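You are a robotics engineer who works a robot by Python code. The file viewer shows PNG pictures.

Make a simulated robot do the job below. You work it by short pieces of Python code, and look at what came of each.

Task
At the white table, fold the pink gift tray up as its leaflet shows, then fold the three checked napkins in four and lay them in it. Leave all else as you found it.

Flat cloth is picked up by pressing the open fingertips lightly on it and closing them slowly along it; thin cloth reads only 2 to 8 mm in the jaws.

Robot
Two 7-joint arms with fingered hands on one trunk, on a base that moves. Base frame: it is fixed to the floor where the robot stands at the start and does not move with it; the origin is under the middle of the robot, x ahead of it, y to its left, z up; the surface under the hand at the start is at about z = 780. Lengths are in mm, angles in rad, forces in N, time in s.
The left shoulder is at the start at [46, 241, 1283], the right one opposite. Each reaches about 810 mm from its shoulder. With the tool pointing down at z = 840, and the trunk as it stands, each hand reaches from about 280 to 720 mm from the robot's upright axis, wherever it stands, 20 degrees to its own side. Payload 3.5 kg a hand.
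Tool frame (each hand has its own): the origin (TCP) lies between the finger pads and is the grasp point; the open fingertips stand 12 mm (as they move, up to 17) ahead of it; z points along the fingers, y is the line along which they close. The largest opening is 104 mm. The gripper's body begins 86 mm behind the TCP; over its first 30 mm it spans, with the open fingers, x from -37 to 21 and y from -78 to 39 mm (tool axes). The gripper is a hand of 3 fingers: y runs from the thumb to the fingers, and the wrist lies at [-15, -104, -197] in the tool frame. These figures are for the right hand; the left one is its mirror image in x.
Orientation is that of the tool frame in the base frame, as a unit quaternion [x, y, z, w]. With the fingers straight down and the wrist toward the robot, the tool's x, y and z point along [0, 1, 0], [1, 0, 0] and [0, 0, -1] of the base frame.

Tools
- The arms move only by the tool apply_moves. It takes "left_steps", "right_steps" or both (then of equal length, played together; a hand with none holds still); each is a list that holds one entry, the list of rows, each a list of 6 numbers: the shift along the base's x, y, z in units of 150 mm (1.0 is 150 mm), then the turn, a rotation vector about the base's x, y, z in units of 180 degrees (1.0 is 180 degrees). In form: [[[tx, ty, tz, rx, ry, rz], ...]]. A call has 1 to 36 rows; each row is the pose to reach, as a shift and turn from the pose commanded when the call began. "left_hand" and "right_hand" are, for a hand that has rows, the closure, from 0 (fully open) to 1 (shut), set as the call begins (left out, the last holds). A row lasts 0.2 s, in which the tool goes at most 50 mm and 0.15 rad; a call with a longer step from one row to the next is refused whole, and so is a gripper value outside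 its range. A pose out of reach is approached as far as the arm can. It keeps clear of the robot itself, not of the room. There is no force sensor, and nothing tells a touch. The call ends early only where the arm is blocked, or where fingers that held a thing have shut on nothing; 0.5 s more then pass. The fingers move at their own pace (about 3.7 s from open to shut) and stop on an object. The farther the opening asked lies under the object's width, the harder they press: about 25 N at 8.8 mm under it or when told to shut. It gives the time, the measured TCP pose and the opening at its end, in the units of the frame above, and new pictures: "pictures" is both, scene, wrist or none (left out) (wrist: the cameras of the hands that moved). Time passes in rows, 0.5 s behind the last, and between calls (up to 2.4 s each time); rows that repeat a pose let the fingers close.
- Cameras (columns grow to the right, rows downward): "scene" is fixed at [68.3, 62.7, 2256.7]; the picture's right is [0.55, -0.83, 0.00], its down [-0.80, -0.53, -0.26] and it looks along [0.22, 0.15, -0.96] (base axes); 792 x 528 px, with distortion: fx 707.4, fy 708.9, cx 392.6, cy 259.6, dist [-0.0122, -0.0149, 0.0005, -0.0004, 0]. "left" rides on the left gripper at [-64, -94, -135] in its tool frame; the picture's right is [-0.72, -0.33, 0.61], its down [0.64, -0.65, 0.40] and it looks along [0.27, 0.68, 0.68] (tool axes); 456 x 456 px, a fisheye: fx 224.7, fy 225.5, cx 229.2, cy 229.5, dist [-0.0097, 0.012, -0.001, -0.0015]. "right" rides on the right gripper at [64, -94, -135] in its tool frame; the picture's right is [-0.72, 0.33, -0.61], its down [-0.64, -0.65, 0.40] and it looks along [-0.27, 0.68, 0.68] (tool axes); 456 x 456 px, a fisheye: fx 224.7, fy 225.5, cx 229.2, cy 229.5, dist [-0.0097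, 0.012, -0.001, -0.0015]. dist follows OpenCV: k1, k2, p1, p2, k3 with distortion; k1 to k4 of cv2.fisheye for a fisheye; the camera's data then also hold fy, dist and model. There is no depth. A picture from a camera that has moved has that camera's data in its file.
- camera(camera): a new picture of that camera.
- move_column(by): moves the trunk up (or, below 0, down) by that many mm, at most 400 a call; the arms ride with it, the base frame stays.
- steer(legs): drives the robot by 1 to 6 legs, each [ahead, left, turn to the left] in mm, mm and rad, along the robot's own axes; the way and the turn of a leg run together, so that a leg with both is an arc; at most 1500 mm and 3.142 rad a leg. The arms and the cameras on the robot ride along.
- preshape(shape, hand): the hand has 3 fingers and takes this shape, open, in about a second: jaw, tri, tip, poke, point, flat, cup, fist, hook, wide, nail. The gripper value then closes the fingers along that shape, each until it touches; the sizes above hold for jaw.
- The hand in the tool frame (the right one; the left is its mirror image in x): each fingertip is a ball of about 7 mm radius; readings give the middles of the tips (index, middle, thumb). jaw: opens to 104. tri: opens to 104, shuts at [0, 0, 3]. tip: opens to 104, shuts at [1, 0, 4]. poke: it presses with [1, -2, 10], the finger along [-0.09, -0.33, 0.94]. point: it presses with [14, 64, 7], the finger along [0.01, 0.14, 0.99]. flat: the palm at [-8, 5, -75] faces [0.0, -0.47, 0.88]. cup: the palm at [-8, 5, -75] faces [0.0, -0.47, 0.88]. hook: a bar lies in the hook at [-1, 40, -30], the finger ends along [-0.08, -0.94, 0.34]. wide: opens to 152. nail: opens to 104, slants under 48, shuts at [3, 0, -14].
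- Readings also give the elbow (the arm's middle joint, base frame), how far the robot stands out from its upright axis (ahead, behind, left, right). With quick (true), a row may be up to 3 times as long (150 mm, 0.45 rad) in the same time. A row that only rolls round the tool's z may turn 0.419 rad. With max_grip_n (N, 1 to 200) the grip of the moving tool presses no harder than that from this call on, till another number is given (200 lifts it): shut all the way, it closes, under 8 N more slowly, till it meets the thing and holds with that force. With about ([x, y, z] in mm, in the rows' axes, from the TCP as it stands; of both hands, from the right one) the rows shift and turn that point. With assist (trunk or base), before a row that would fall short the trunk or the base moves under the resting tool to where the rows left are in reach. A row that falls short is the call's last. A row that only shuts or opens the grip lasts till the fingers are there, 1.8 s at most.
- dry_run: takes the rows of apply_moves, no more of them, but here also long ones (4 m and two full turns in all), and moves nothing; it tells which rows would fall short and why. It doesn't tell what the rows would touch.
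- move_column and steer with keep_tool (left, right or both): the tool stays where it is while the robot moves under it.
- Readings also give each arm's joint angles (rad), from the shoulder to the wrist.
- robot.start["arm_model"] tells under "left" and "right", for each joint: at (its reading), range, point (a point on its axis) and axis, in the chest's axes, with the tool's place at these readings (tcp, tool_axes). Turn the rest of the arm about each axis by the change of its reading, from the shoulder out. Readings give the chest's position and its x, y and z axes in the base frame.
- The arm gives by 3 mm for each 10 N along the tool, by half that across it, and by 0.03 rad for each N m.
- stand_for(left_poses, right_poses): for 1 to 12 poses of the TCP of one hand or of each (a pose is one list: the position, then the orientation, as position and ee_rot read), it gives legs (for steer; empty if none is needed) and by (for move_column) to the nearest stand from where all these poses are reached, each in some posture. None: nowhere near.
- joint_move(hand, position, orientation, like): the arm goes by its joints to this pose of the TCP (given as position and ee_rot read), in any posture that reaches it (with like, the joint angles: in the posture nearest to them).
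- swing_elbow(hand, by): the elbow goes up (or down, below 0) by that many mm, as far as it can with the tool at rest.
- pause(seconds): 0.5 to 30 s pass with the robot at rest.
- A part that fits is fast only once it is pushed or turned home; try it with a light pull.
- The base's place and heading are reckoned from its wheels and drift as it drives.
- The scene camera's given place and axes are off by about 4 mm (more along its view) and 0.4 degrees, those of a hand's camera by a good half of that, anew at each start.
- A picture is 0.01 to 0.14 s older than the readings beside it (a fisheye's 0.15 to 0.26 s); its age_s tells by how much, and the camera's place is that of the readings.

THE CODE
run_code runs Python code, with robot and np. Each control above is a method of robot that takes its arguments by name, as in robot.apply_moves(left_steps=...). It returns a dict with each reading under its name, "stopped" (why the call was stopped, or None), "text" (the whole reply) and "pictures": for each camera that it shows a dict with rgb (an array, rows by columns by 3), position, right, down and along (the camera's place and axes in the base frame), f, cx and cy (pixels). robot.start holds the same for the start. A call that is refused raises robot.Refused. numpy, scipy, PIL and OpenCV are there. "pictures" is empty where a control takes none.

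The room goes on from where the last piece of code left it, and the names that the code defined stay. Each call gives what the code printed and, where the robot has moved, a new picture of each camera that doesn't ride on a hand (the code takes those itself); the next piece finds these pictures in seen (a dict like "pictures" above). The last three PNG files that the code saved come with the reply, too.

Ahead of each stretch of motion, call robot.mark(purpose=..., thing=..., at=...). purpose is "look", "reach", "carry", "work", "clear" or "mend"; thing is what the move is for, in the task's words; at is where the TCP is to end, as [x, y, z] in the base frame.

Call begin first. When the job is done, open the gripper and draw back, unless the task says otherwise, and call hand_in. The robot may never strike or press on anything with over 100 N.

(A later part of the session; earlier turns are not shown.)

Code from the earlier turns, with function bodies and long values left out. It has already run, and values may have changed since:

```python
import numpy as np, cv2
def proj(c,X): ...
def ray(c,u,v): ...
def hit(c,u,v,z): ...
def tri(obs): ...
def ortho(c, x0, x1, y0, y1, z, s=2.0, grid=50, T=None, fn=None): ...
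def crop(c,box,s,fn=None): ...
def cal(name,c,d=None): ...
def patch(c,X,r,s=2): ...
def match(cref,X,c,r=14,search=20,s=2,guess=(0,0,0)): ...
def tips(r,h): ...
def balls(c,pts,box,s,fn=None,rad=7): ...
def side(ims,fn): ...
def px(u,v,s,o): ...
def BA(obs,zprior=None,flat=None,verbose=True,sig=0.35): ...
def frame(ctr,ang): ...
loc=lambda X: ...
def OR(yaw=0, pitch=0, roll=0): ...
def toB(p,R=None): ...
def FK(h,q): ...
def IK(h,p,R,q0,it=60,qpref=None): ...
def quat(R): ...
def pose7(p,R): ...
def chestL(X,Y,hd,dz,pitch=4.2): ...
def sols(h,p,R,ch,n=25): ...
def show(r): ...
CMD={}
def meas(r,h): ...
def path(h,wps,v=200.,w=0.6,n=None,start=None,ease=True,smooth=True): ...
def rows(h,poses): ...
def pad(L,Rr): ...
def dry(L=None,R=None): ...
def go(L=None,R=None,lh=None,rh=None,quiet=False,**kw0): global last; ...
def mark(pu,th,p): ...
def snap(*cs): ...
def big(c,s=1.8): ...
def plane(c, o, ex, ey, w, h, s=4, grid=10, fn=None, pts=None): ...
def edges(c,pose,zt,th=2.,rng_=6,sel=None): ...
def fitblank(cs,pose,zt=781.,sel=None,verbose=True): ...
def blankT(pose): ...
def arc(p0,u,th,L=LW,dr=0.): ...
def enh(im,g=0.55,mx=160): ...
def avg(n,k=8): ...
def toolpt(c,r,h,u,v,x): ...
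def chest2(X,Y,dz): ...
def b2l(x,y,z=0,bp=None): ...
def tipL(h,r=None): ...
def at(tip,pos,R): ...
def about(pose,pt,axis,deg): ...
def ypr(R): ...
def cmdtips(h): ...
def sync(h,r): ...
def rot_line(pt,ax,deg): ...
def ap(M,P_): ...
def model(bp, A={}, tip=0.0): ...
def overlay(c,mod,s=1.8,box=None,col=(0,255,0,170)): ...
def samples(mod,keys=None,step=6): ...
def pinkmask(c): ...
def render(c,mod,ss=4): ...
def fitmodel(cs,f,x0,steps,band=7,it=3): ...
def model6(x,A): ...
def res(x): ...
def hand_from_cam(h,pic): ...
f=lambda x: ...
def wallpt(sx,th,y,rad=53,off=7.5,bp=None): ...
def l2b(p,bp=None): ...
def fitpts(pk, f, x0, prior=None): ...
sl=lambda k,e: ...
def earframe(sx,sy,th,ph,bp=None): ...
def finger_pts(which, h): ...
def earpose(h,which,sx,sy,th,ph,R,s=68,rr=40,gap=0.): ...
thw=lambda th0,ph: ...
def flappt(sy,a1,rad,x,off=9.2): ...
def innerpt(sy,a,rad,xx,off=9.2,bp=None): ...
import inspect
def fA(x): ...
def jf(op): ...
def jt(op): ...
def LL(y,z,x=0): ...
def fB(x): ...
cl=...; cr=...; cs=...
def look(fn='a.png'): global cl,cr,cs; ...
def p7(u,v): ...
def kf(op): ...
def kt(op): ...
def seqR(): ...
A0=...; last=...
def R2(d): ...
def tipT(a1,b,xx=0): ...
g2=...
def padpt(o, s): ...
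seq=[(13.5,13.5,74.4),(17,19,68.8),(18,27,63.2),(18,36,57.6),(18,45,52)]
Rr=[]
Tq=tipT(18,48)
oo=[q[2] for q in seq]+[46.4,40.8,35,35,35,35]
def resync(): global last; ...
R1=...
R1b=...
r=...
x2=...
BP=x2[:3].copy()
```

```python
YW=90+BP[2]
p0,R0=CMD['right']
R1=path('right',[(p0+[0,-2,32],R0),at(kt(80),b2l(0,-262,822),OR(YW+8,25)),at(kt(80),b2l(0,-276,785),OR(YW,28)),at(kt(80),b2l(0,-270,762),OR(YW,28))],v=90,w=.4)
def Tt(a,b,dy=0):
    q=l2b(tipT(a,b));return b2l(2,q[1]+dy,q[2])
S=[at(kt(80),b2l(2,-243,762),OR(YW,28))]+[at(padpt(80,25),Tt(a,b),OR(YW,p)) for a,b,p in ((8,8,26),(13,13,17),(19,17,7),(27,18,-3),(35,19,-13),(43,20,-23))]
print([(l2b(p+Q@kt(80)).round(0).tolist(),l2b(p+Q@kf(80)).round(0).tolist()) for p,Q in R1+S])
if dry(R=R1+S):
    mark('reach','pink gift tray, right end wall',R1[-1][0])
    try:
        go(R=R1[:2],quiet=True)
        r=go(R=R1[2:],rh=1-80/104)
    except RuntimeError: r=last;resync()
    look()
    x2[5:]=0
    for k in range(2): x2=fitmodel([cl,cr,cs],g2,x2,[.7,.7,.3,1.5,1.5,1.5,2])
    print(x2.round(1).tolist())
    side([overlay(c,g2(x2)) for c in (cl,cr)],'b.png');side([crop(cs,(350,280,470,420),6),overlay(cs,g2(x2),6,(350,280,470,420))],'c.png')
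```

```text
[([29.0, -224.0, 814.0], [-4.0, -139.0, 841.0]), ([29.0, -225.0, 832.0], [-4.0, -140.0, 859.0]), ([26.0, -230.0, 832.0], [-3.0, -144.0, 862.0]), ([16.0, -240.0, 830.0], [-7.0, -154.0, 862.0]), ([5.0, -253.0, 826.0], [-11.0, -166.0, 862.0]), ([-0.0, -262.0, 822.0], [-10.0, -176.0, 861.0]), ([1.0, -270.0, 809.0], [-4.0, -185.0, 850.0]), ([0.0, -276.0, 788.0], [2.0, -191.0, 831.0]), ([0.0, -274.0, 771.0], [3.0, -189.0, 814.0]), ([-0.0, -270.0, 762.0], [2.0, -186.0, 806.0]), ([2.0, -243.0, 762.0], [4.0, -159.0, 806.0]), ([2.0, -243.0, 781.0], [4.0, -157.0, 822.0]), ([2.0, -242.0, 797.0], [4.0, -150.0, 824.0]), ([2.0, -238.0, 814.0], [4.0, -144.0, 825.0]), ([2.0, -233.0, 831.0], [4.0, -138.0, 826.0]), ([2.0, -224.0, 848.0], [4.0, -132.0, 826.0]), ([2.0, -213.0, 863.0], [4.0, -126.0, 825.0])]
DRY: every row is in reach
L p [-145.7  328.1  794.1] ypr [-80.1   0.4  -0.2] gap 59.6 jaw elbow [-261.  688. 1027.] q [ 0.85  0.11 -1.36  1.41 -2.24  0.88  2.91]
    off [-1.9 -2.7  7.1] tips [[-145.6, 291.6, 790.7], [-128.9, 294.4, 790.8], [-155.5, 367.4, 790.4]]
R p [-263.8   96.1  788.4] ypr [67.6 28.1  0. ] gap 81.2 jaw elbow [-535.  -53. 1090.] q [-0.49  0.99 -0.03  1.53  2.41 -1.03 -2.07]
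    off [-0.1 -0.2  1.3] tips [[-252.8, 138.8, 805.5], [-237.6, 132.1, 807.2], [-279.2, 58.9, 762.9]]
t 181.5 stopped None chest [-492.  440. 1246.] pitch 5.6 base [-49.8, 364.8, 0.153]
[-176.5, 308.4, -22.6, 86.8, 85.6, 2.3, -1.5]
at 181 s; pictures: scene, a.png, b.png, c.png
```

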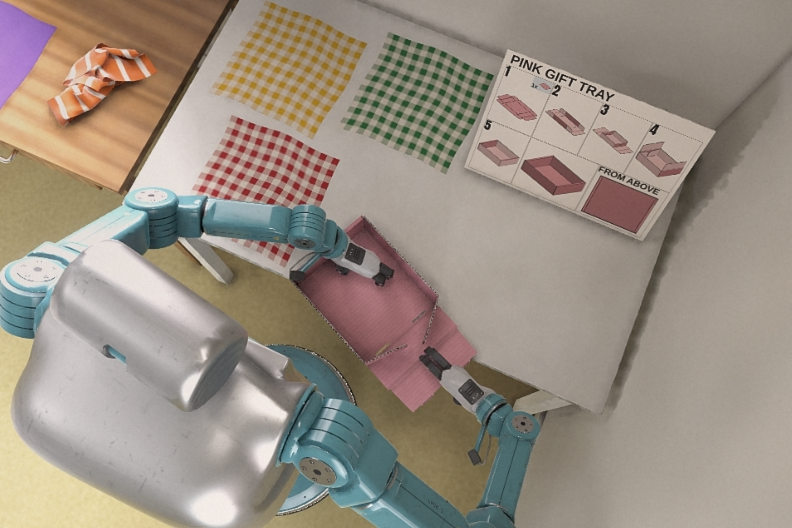

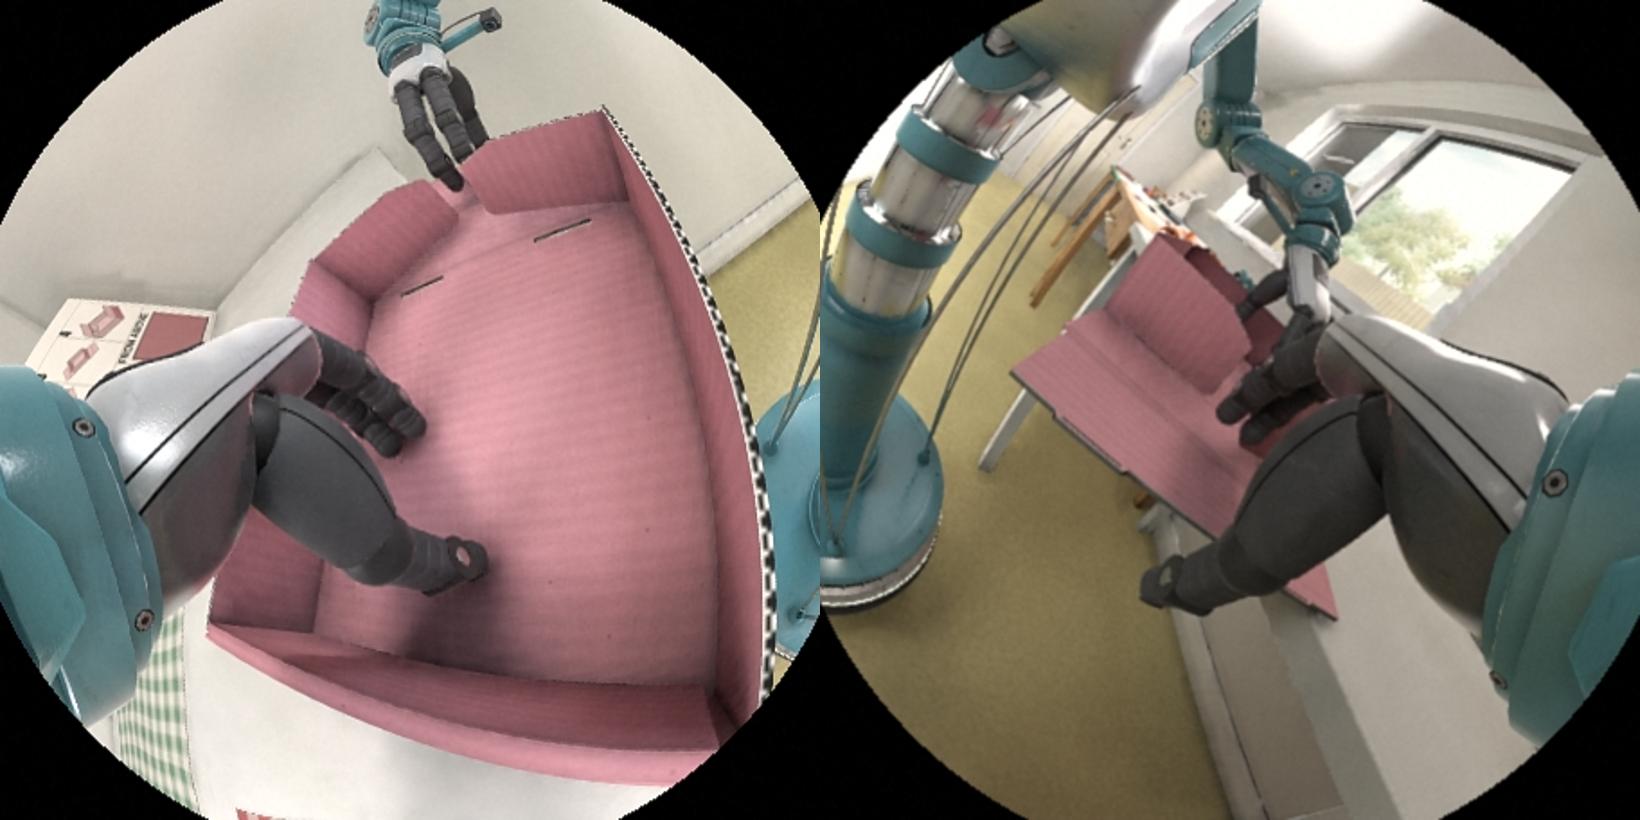

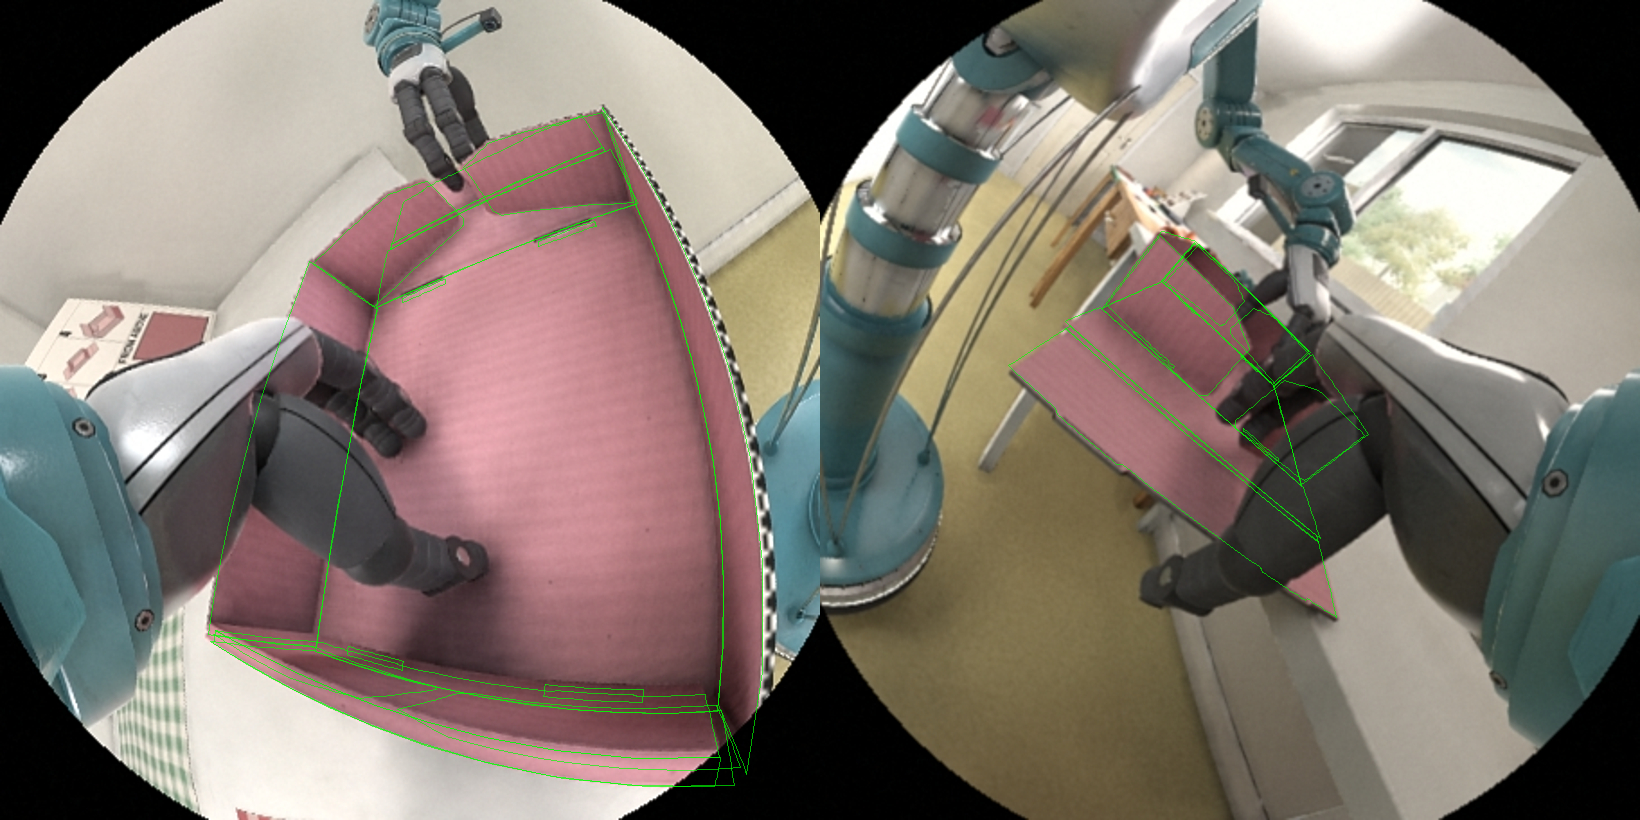

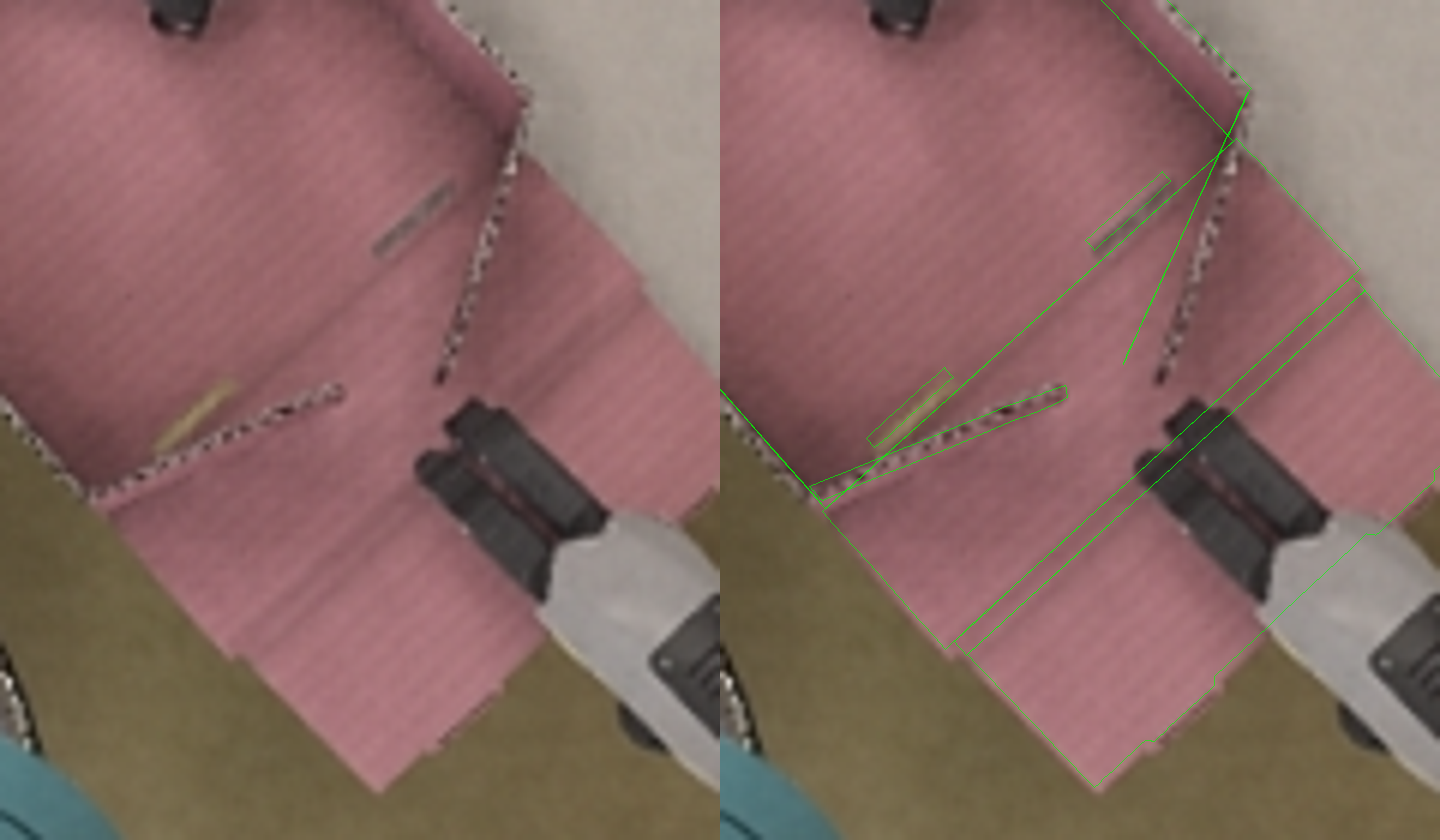

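```python
BP=np.array([-176.2,307.8,-22.6])
def hitL(c,u,v,z): return loc(hit(c,u,v,z))
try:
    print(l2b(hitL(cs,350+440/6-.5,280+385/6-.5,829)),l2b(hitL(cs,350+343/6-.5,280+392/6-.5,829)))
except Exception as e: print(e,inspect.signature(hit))
def Tx(a,b,xx,dy=0):
    q=l2b(tipT(a,b));return b2l(xx,q[1]+dy,q[2])
S=[at(kt(80),b2l(xx,y,z),OR(YW,28)) for xx,y,z in ((8,-266,761),(11,-258,759),(9.5,-250,758),(6,-244,760))]
S+=[at(padpt(80,25),Tx(a,b,xx,1),OR(YW,p)) for a,b,xx,p in ((4,4,2,28),(8,8,-1,26),(13,13,-2,18),(16,15,-2,12),(20,17,-2,6),(27,18,-2,-2),(34,19,-2,-10),(40,20,-2,-18),(44,20,-2,-23))]
print([(l2b(p+Q@kt(80)).round(0).tolist(),l2b(p+Q@kf(80)).round(0).tolist()) for p,Q in S])
Lh=[(CMD['left'][0]+[0,0,-2.5],CMD['left'][1])]
if dry(Lh,S):
    mark('work','pink gift tray, right ears and end wall',S[-1][0])
    try: r=go(Lh,S)
    except RuntimeError: r=last;resync()
    print(r['right_fingertips'])
    look()
    x2[5:]=[43,20]
    g2=lambda x:model(x[:3],dict(A0,N=x[3],F=x[4],NR=87,FR=87,R=(x[5],x[6]/2,x[6]/2)))
    for k in range(2): x2=fitmodel([cl,cr,cs],g2,x2,[.7,.7,.3,1.5,1.5,1.5,2])
    print(x2.round(1).tolist(), l2b(g2(x2)['Ri'][5],x2),[l2b(q,x2).round(1) for q in loc(tips(r,'right'))])
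    side([overlay(c,g2(x2)) for c in (cl,cr)],'b.png');side([crop(cs,(350,280,470,420),6),overlay(cs,g2(x2),6,(350,280,470,420))],'c.png')
```

```text
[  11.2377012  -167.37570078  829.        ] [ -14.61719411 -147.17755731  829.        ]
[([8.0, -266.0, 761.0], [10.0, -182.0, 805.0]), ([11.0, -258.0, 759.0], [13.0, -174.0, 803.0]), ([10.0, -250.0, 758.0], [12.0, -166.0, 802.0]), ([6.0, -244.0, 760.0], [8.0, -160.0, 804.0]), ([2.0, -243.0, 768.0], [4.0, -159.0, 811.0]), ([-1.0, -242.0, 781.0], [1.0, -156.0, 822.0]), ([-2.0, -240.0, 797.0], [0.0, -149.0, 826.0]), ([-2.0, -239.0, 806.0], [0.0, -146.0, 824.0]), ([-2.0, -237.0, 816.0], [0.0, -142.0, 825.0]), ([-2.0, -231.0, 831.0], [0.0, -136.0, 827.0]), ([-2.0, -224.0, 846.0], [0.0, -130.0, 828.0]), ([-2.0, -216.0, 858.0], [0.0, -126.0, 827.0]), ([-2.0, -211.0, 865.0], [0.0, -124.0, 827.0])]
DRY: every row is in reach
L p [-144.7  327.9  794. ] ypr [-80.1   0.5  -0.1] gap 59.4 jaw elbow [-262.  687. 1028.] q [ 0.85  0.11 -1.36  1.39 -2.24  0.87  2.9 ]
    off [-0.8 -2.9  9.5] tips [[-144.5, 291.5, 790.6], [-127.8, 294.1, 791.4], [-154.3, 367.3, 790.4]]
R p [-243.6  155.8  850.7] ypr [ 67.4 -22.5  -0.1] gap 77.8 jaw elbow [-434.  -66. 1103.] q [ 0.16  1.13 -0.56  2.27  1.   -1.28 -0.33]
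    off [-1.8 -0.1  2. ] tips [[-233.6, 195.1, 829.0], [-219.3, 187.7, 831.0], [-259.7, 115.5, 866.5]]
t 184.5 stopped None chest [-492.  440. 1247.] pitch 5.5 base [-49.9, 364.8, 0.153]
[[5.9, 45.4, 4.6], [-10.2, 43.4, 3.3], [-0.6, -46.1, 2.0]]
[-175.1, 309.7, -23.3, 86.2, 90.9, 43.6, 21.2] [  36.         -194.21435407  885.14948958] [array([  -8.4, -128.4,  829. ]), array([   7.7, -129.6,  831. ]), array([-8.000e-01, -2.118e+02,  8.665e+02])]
at 185 s; pictures: scene, a.png, b.png, c.png
```

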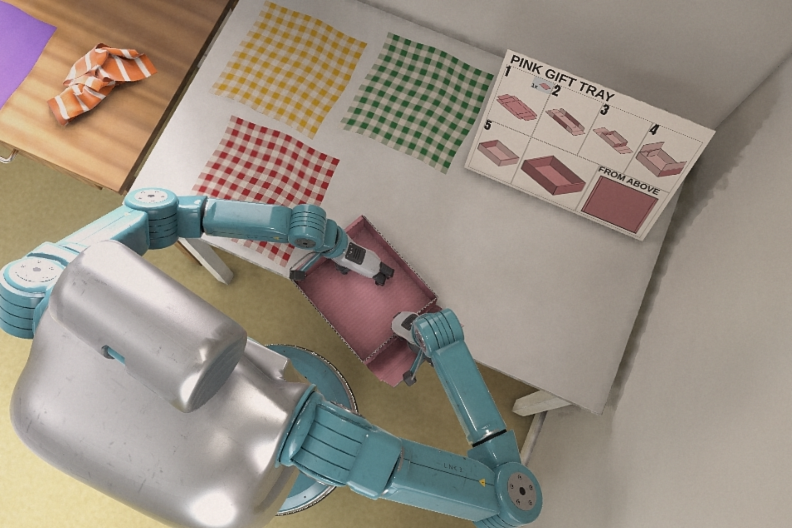

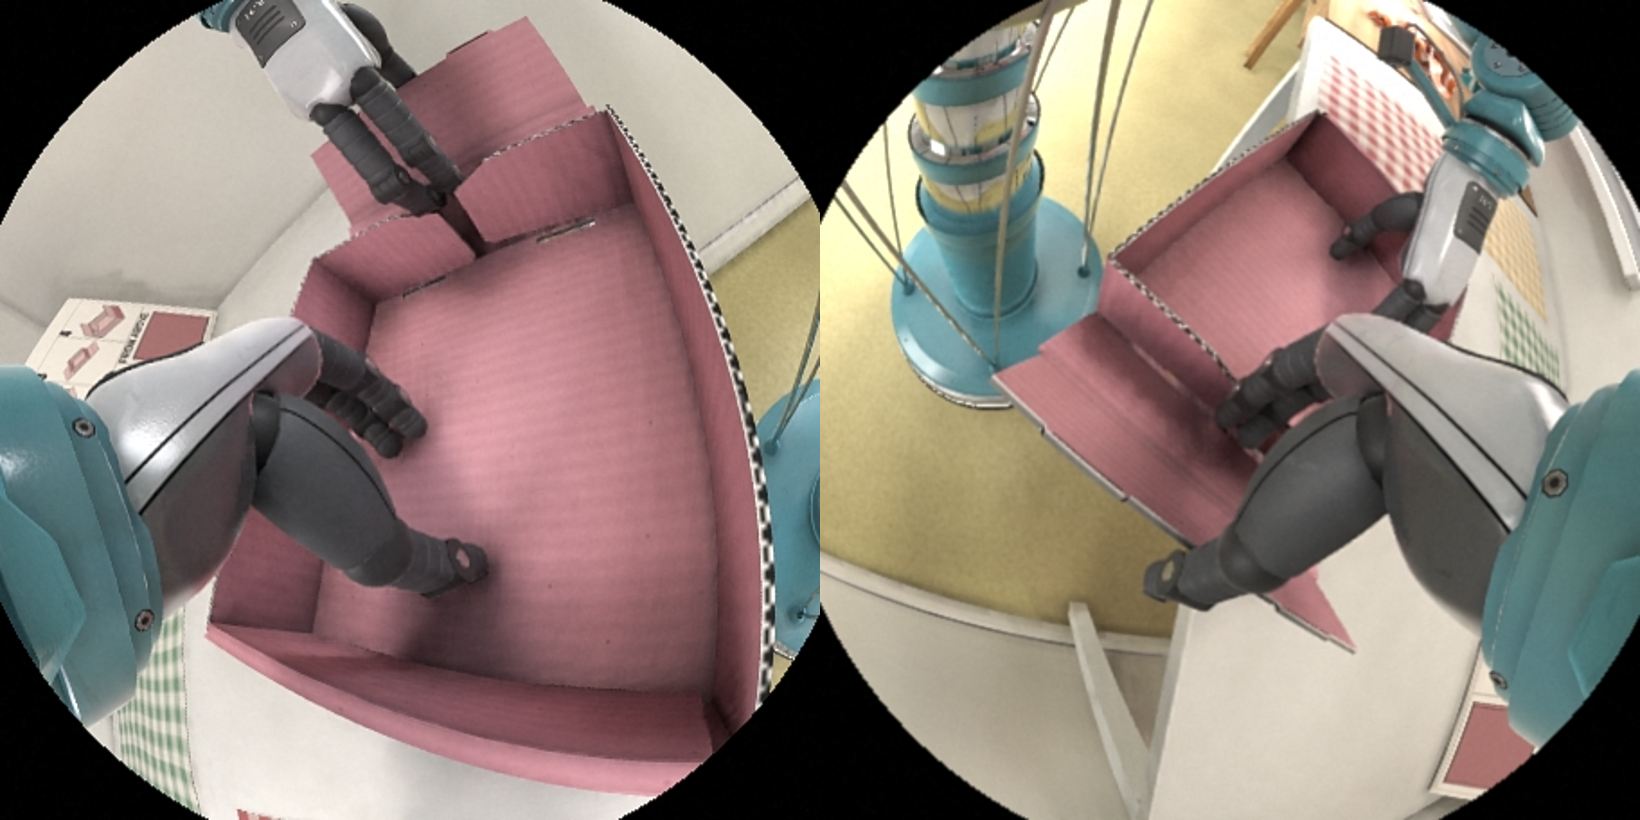

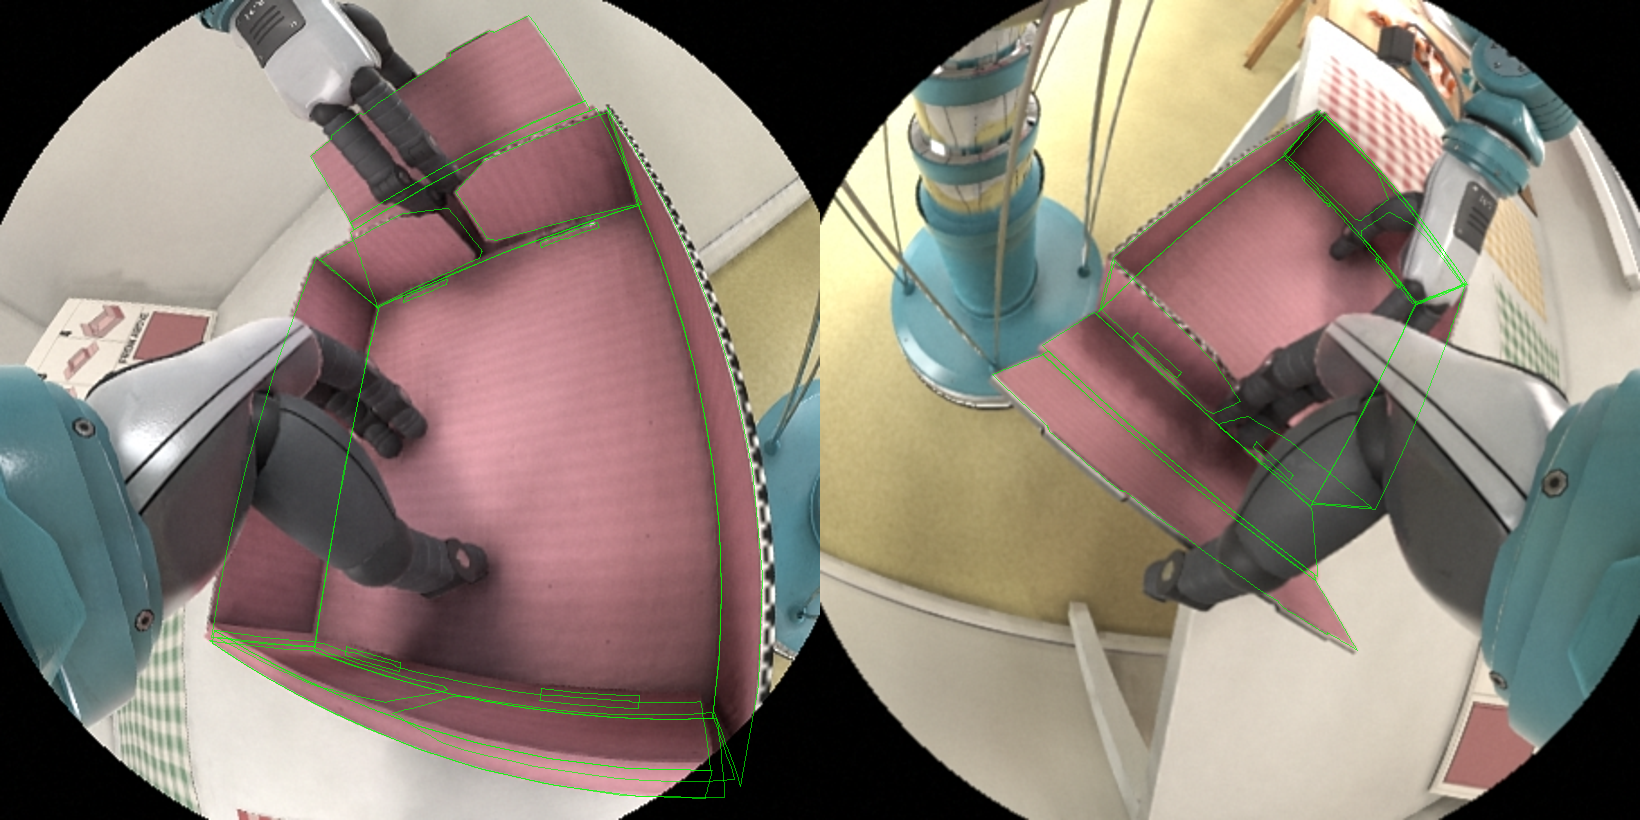

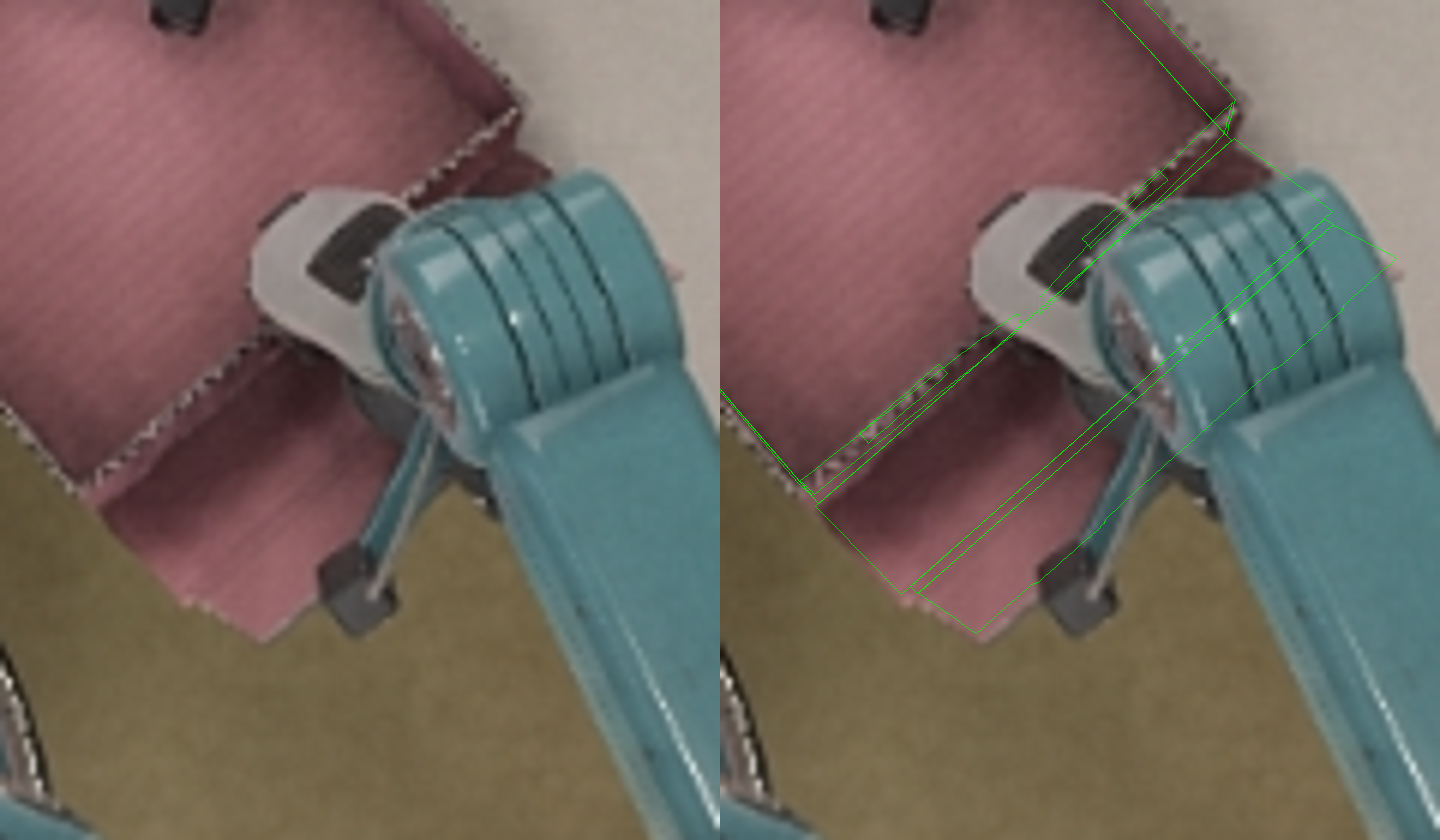

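```python
BP=np.array([-175.5,308.8,-23.1]);YW=90+BP[2]
S=[at(padpt(o,25),Tx(a,b,-1,0),OR(YW,p)) for o,a,b,p in ((74.4,46,21,-20),(68.8,50,21,-14),(63.2,55,21,-7),(57.6,61,21,0))]
for o,a,b,rr,p in ((52,68,21,39,6),(46.4,75,22,40,12),(40.8,82,23,41,17),(35.2,88,25,41,21),(29.6,92,32,41,24),(25,92,44,41,25),(25,92,55,41,25),(25,92,62,41,25)):
    S.append(at(kt(o),innerpt(-1,(a,b/2,b/2),rr,-1,off=8.5),OR(YW,p)))
oo=[74.4,68.8,63.2,57.6,52,46.4,40.8,35.2,29.6,25,25,25]
print([(l2b(p+Q@kt(o))[1:].round(0).tolist(),l2b(p+Q@kf(o))[1:].round(0).tolist()) for (p,Q),o in zip(S,oo)])
if dry(R=S):
    mark('work','pink gift tray, right end wall',S[-1][0])
    try: r=go(R=S,rh=1-25/104)
    except RuntimeError: r=last;resync()
    print(r['right_fingertips'])
    look()
    x2[5:]=[91,58]
    g2=lambda x:model(x[:3],dict(A0,N=x[3],F=x[4],NR=90,FR=90,R=(x[5],x[6]/2,x[6]/2)))
    for k in range(2): x2=fitmodel([cl,cr,cs],g2,x2,[.7,.7,.3,1.5,1.5,1.5,2])
    print(x2.round(1).tolist(), l2b(g2(x2)['Ri'][5],x2),[l2b(q,x2).round(1) for q in loc(tips(r,'right'))])
    side([overlay(c,g2(x2)) for c in (cl,cr)],'b.png')
```

```text
[([-205.0, 866.0], [-121.0, 835.0]), ([-194.0, 869.0], [-113.0, 848.0]), ([-181.0, 873.0], [-103.0, 862.0]), ([-164.0, 877.0], [-91.0, 876.0]), ([-152.0, 884.0], [-86.0, 890.0]), ([-138.0, 889.0], [-78.0, 900.0]), ([-124.0, 891.0], [-70.0, 907.0]), ([-111.0, 891.0], [-64.0, 908.0]), ([-98.0, 888.0], [-57.0, 906.0]), ([-90.0, 884.0], [-53.0, 900.0]), ([-83.0, 879.0], [-46.0, 895.0]), ([-79.0, 875.0], [-42.0, 891.0])]
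DRY: every row is in reach
!!!! clock: 186.3
left_position: [341.0, 307.3, 794.3]
left_ee_rot: [0.988, 0.156, -0.001, 0.005]
left_finger_gap: 58.2
left_shape: jaw
left_fingertips: [[-6.1, 35.9, 3.7], [11.4, 36.9, 3.6], [0.0, -36.6, 3.1]]
left_joint angles: [0.846, 0.108, -1.354, 1.396, -2.239, 0.873, 2.901]
left_elbow: [174.0, 647.0, 1028.0]
right_position: [277.6, 160.4, 879.7]
right_ee_rot: [0.131, 0.991, -0.002, -0.001]
right_finger_gap: 13.4
right_shape: jaw
right_fingertips: [[5.7, 10.5, 1.5], [-11.7, 11.2, 1.8], [0.9, -5.7, 0.2]]
right_joint angles: [-0.07, 1.309, -0.382, 2.283, 1.306, -0.764, -0.511]
right_elbow: [91.0, -148.0, 1153.0]
right joints allow a turn about the tool's z of: [0.698, -4.014]
trunk travel left (down, up): [-341.0, 413.0]
robot x, y, heading: [-49.8, 364.8, 0.153]
stands out: [430.0, 240.0, 310.0, 600.0]
chest position: [-18.5, 370.3, 1247.0]
chest axes: [[0.9844, 0.1468, -0.0966], [-0.1475, 0.9891, -0.0001], [0.0956, 0.0144, 0.9953]]
stopped in row 5 (right hand): the held thing left the tool; the commanded pose is now the measured one
L p [-143.7  327.5  794.3] ypr [-80.1   0.5  -0.2] gap 58.2 jaw elbow [-262.  687. 1028.] q [ 0.85  0.11 -1.35  1.4  -2.24  0.87  2.9 ]
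    off [ 0.1 -3.3  9.8] tips [[-143.5, 291.0, 791.0], [-126.1, 293.1, 791.0], [-150.0, 363.5, 790.9]]
R p [-227.   190.9  879.7] ypr [66.9 -0.2  0.1] gap 13.4 jaw elbow [-455.  -88. 1153.] q [-0.07  1.31 -0.38  2.28  1.31 -0.76 -0.51]
    off [-26.1 -61.4  -6.1] tips [[-228.2, 202.8, 878.2], [-211.9, 196.6, 877.8], [-230.1, 186.0, 879.5]]
t 186.3 stopped stopped in row 5 (right hand): the held thing left the tool; the commanded pose is now the measured one chest [-491.  440. 1247.] pitch 5.5 base [-49.8, 364.8, 0.153]
STOPPED: both commanded poses were reset
[[5.7, 10.5, 1.5], [-11.7, 11.2, 1.8], [0.9, -5.7, 0.2]]
[-164.4, 329.6, -23.2, 85.6, 87.1, 58.6, 54.9] [  36.         -126.94534169  897.55145457] [array([  -8.5, -141.7,  878.2]), array([   8.8, -141. ,  877.8]), array([  -3.7, -157.9,  879.5])]
at 186 s; pictures: scene, a.png, b.png
```

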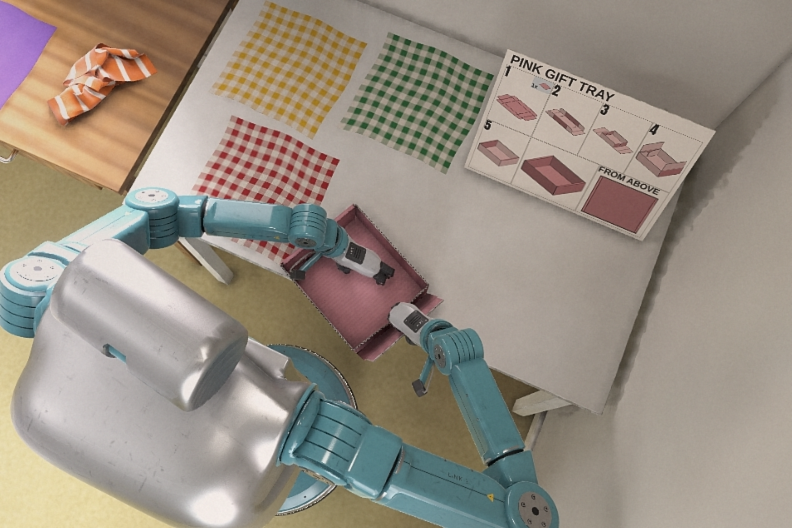

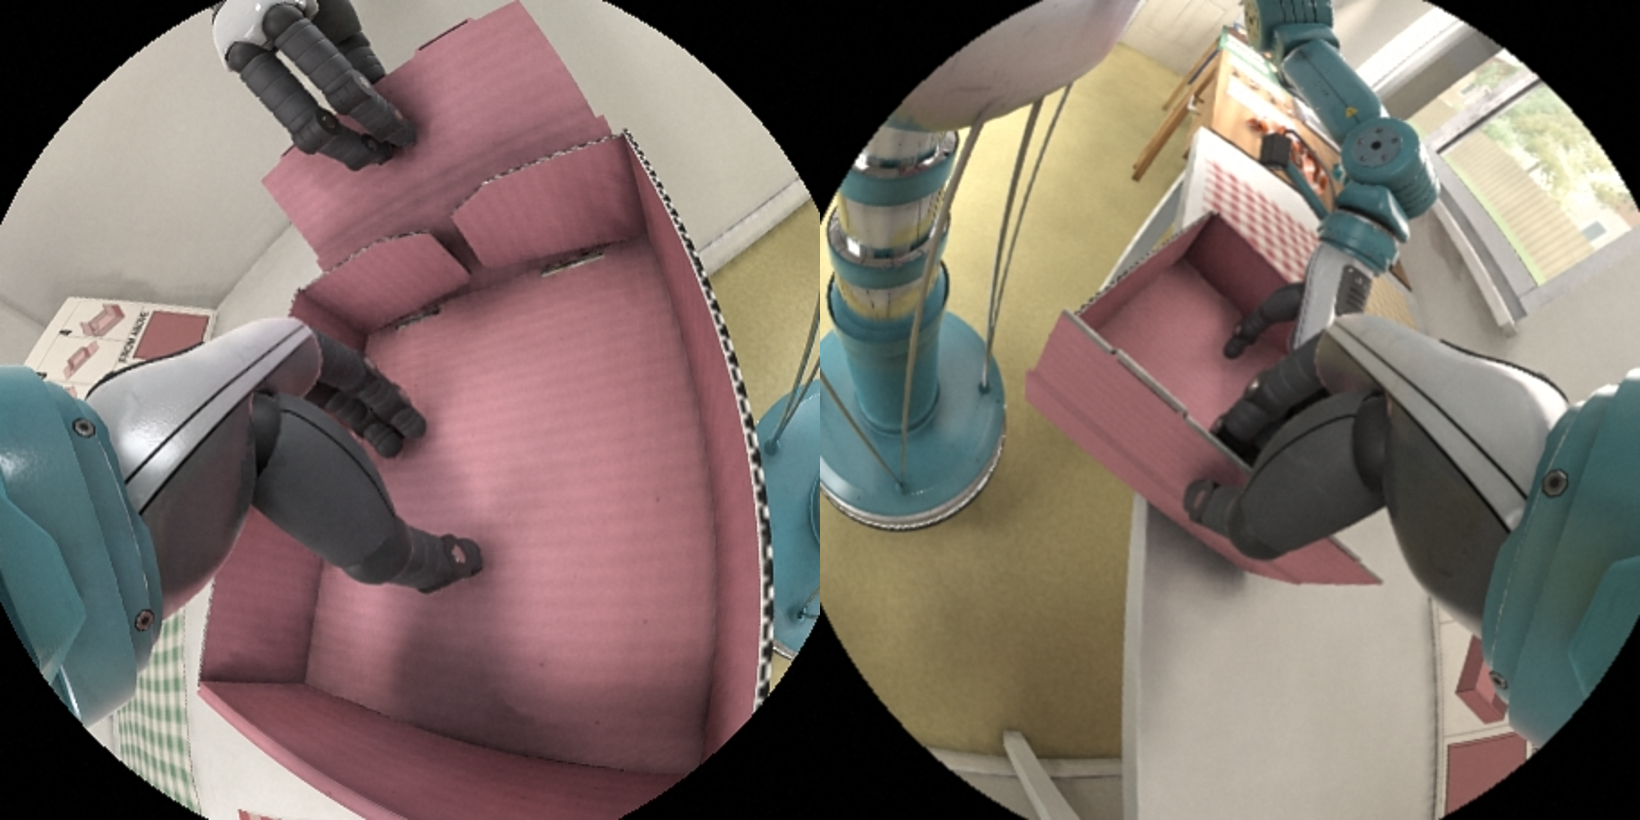

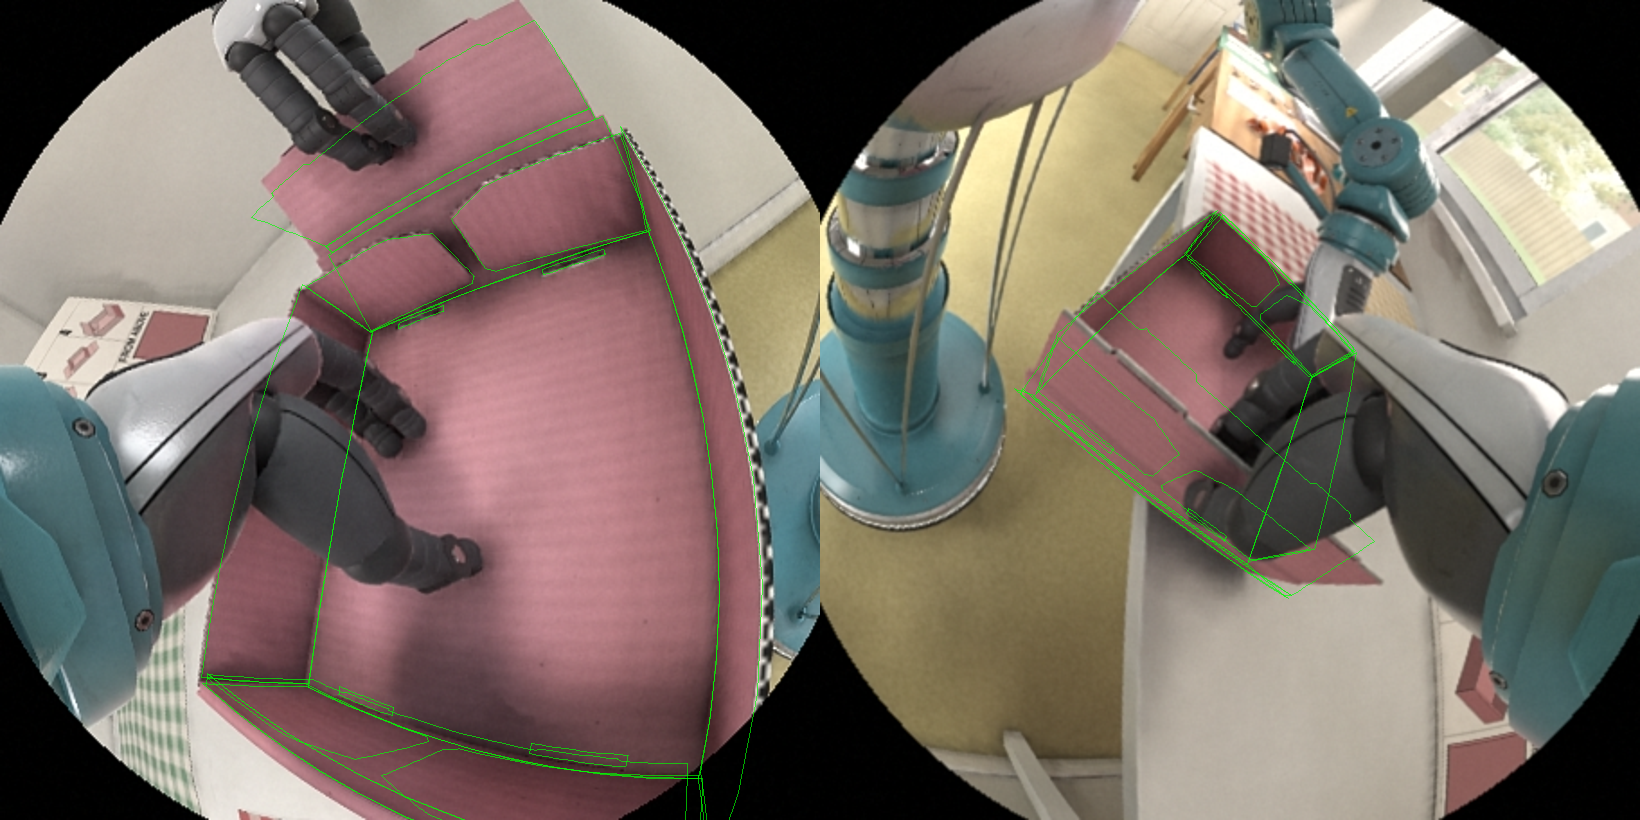

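```python
look()
tl,tr=cmdtips('left')[0],cmdtips('right')[0]
print(tl.round(1),tr.round(1))
for h,c in (('left',cl),('right',cr)):
    m=meas(r,h);print(h,m[0].round(1),((cmdtips(h)[0]-m[0])@m[1]).round(1).tolist(),r[h+'_fingertips'])
x2[5:]=[62,25]
for k in range(2): x2=fitmodel([cl,cr,cs],g2,x2,[.7,.7,.3,1.5,1.5,1.5,2])
print(x2.round(1).tolist(), l2b(g2(x2)['Ri'][5],x2),[l2b(q,x2).round(1) for q in tr])
side([overlay(c,g2(x2)) for c in (cl,cr)],'b.png');overlay(cs,g2(x2),4.5,(250,180,500,400)).save('c.png')
```

```text
[[-143.7  291.8  790. ]
 [-126.3  293.4  791. ]
 [-149.6  364.4  791. ]] [[-228.7  204.9  877. ]
 [-213.6  197.7  877. ]
 [-231.2  187.   880. ]]
left [-143.7  327.5  794.3] [[-6.1, 35.1, 4.7], [11.3, 36.5, 3.6], [0.5, -37.4, 2.9]] [[-6.1, 35.9, 3.7], [11.4, 36.9, 3.6], [0.0, -36.6, 3.1]]
right [-227.   190.9  879.7] [[7.0, 12.2, 2.7], [-9.7, 11.5, 2.6], [2.3, -5.2, -0.3]] [[5.7, 10.5, 1.5], [-11.7, 11.2, 1.8], [0.9, -5.7, 0.2]]
[-163.0, 336.3, -22.9, 86.9, 85.6, 54.7, 34.5] [  36.         -157.49105035  900.02729297] [array([  -9.4, -146.7,  877. ]), array([   7.4, -147.4,  877. ]), array([  -4.8, -164.1,  880. ])]
at 186 s; pictures: scene, a.png, b.png, c.png
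```

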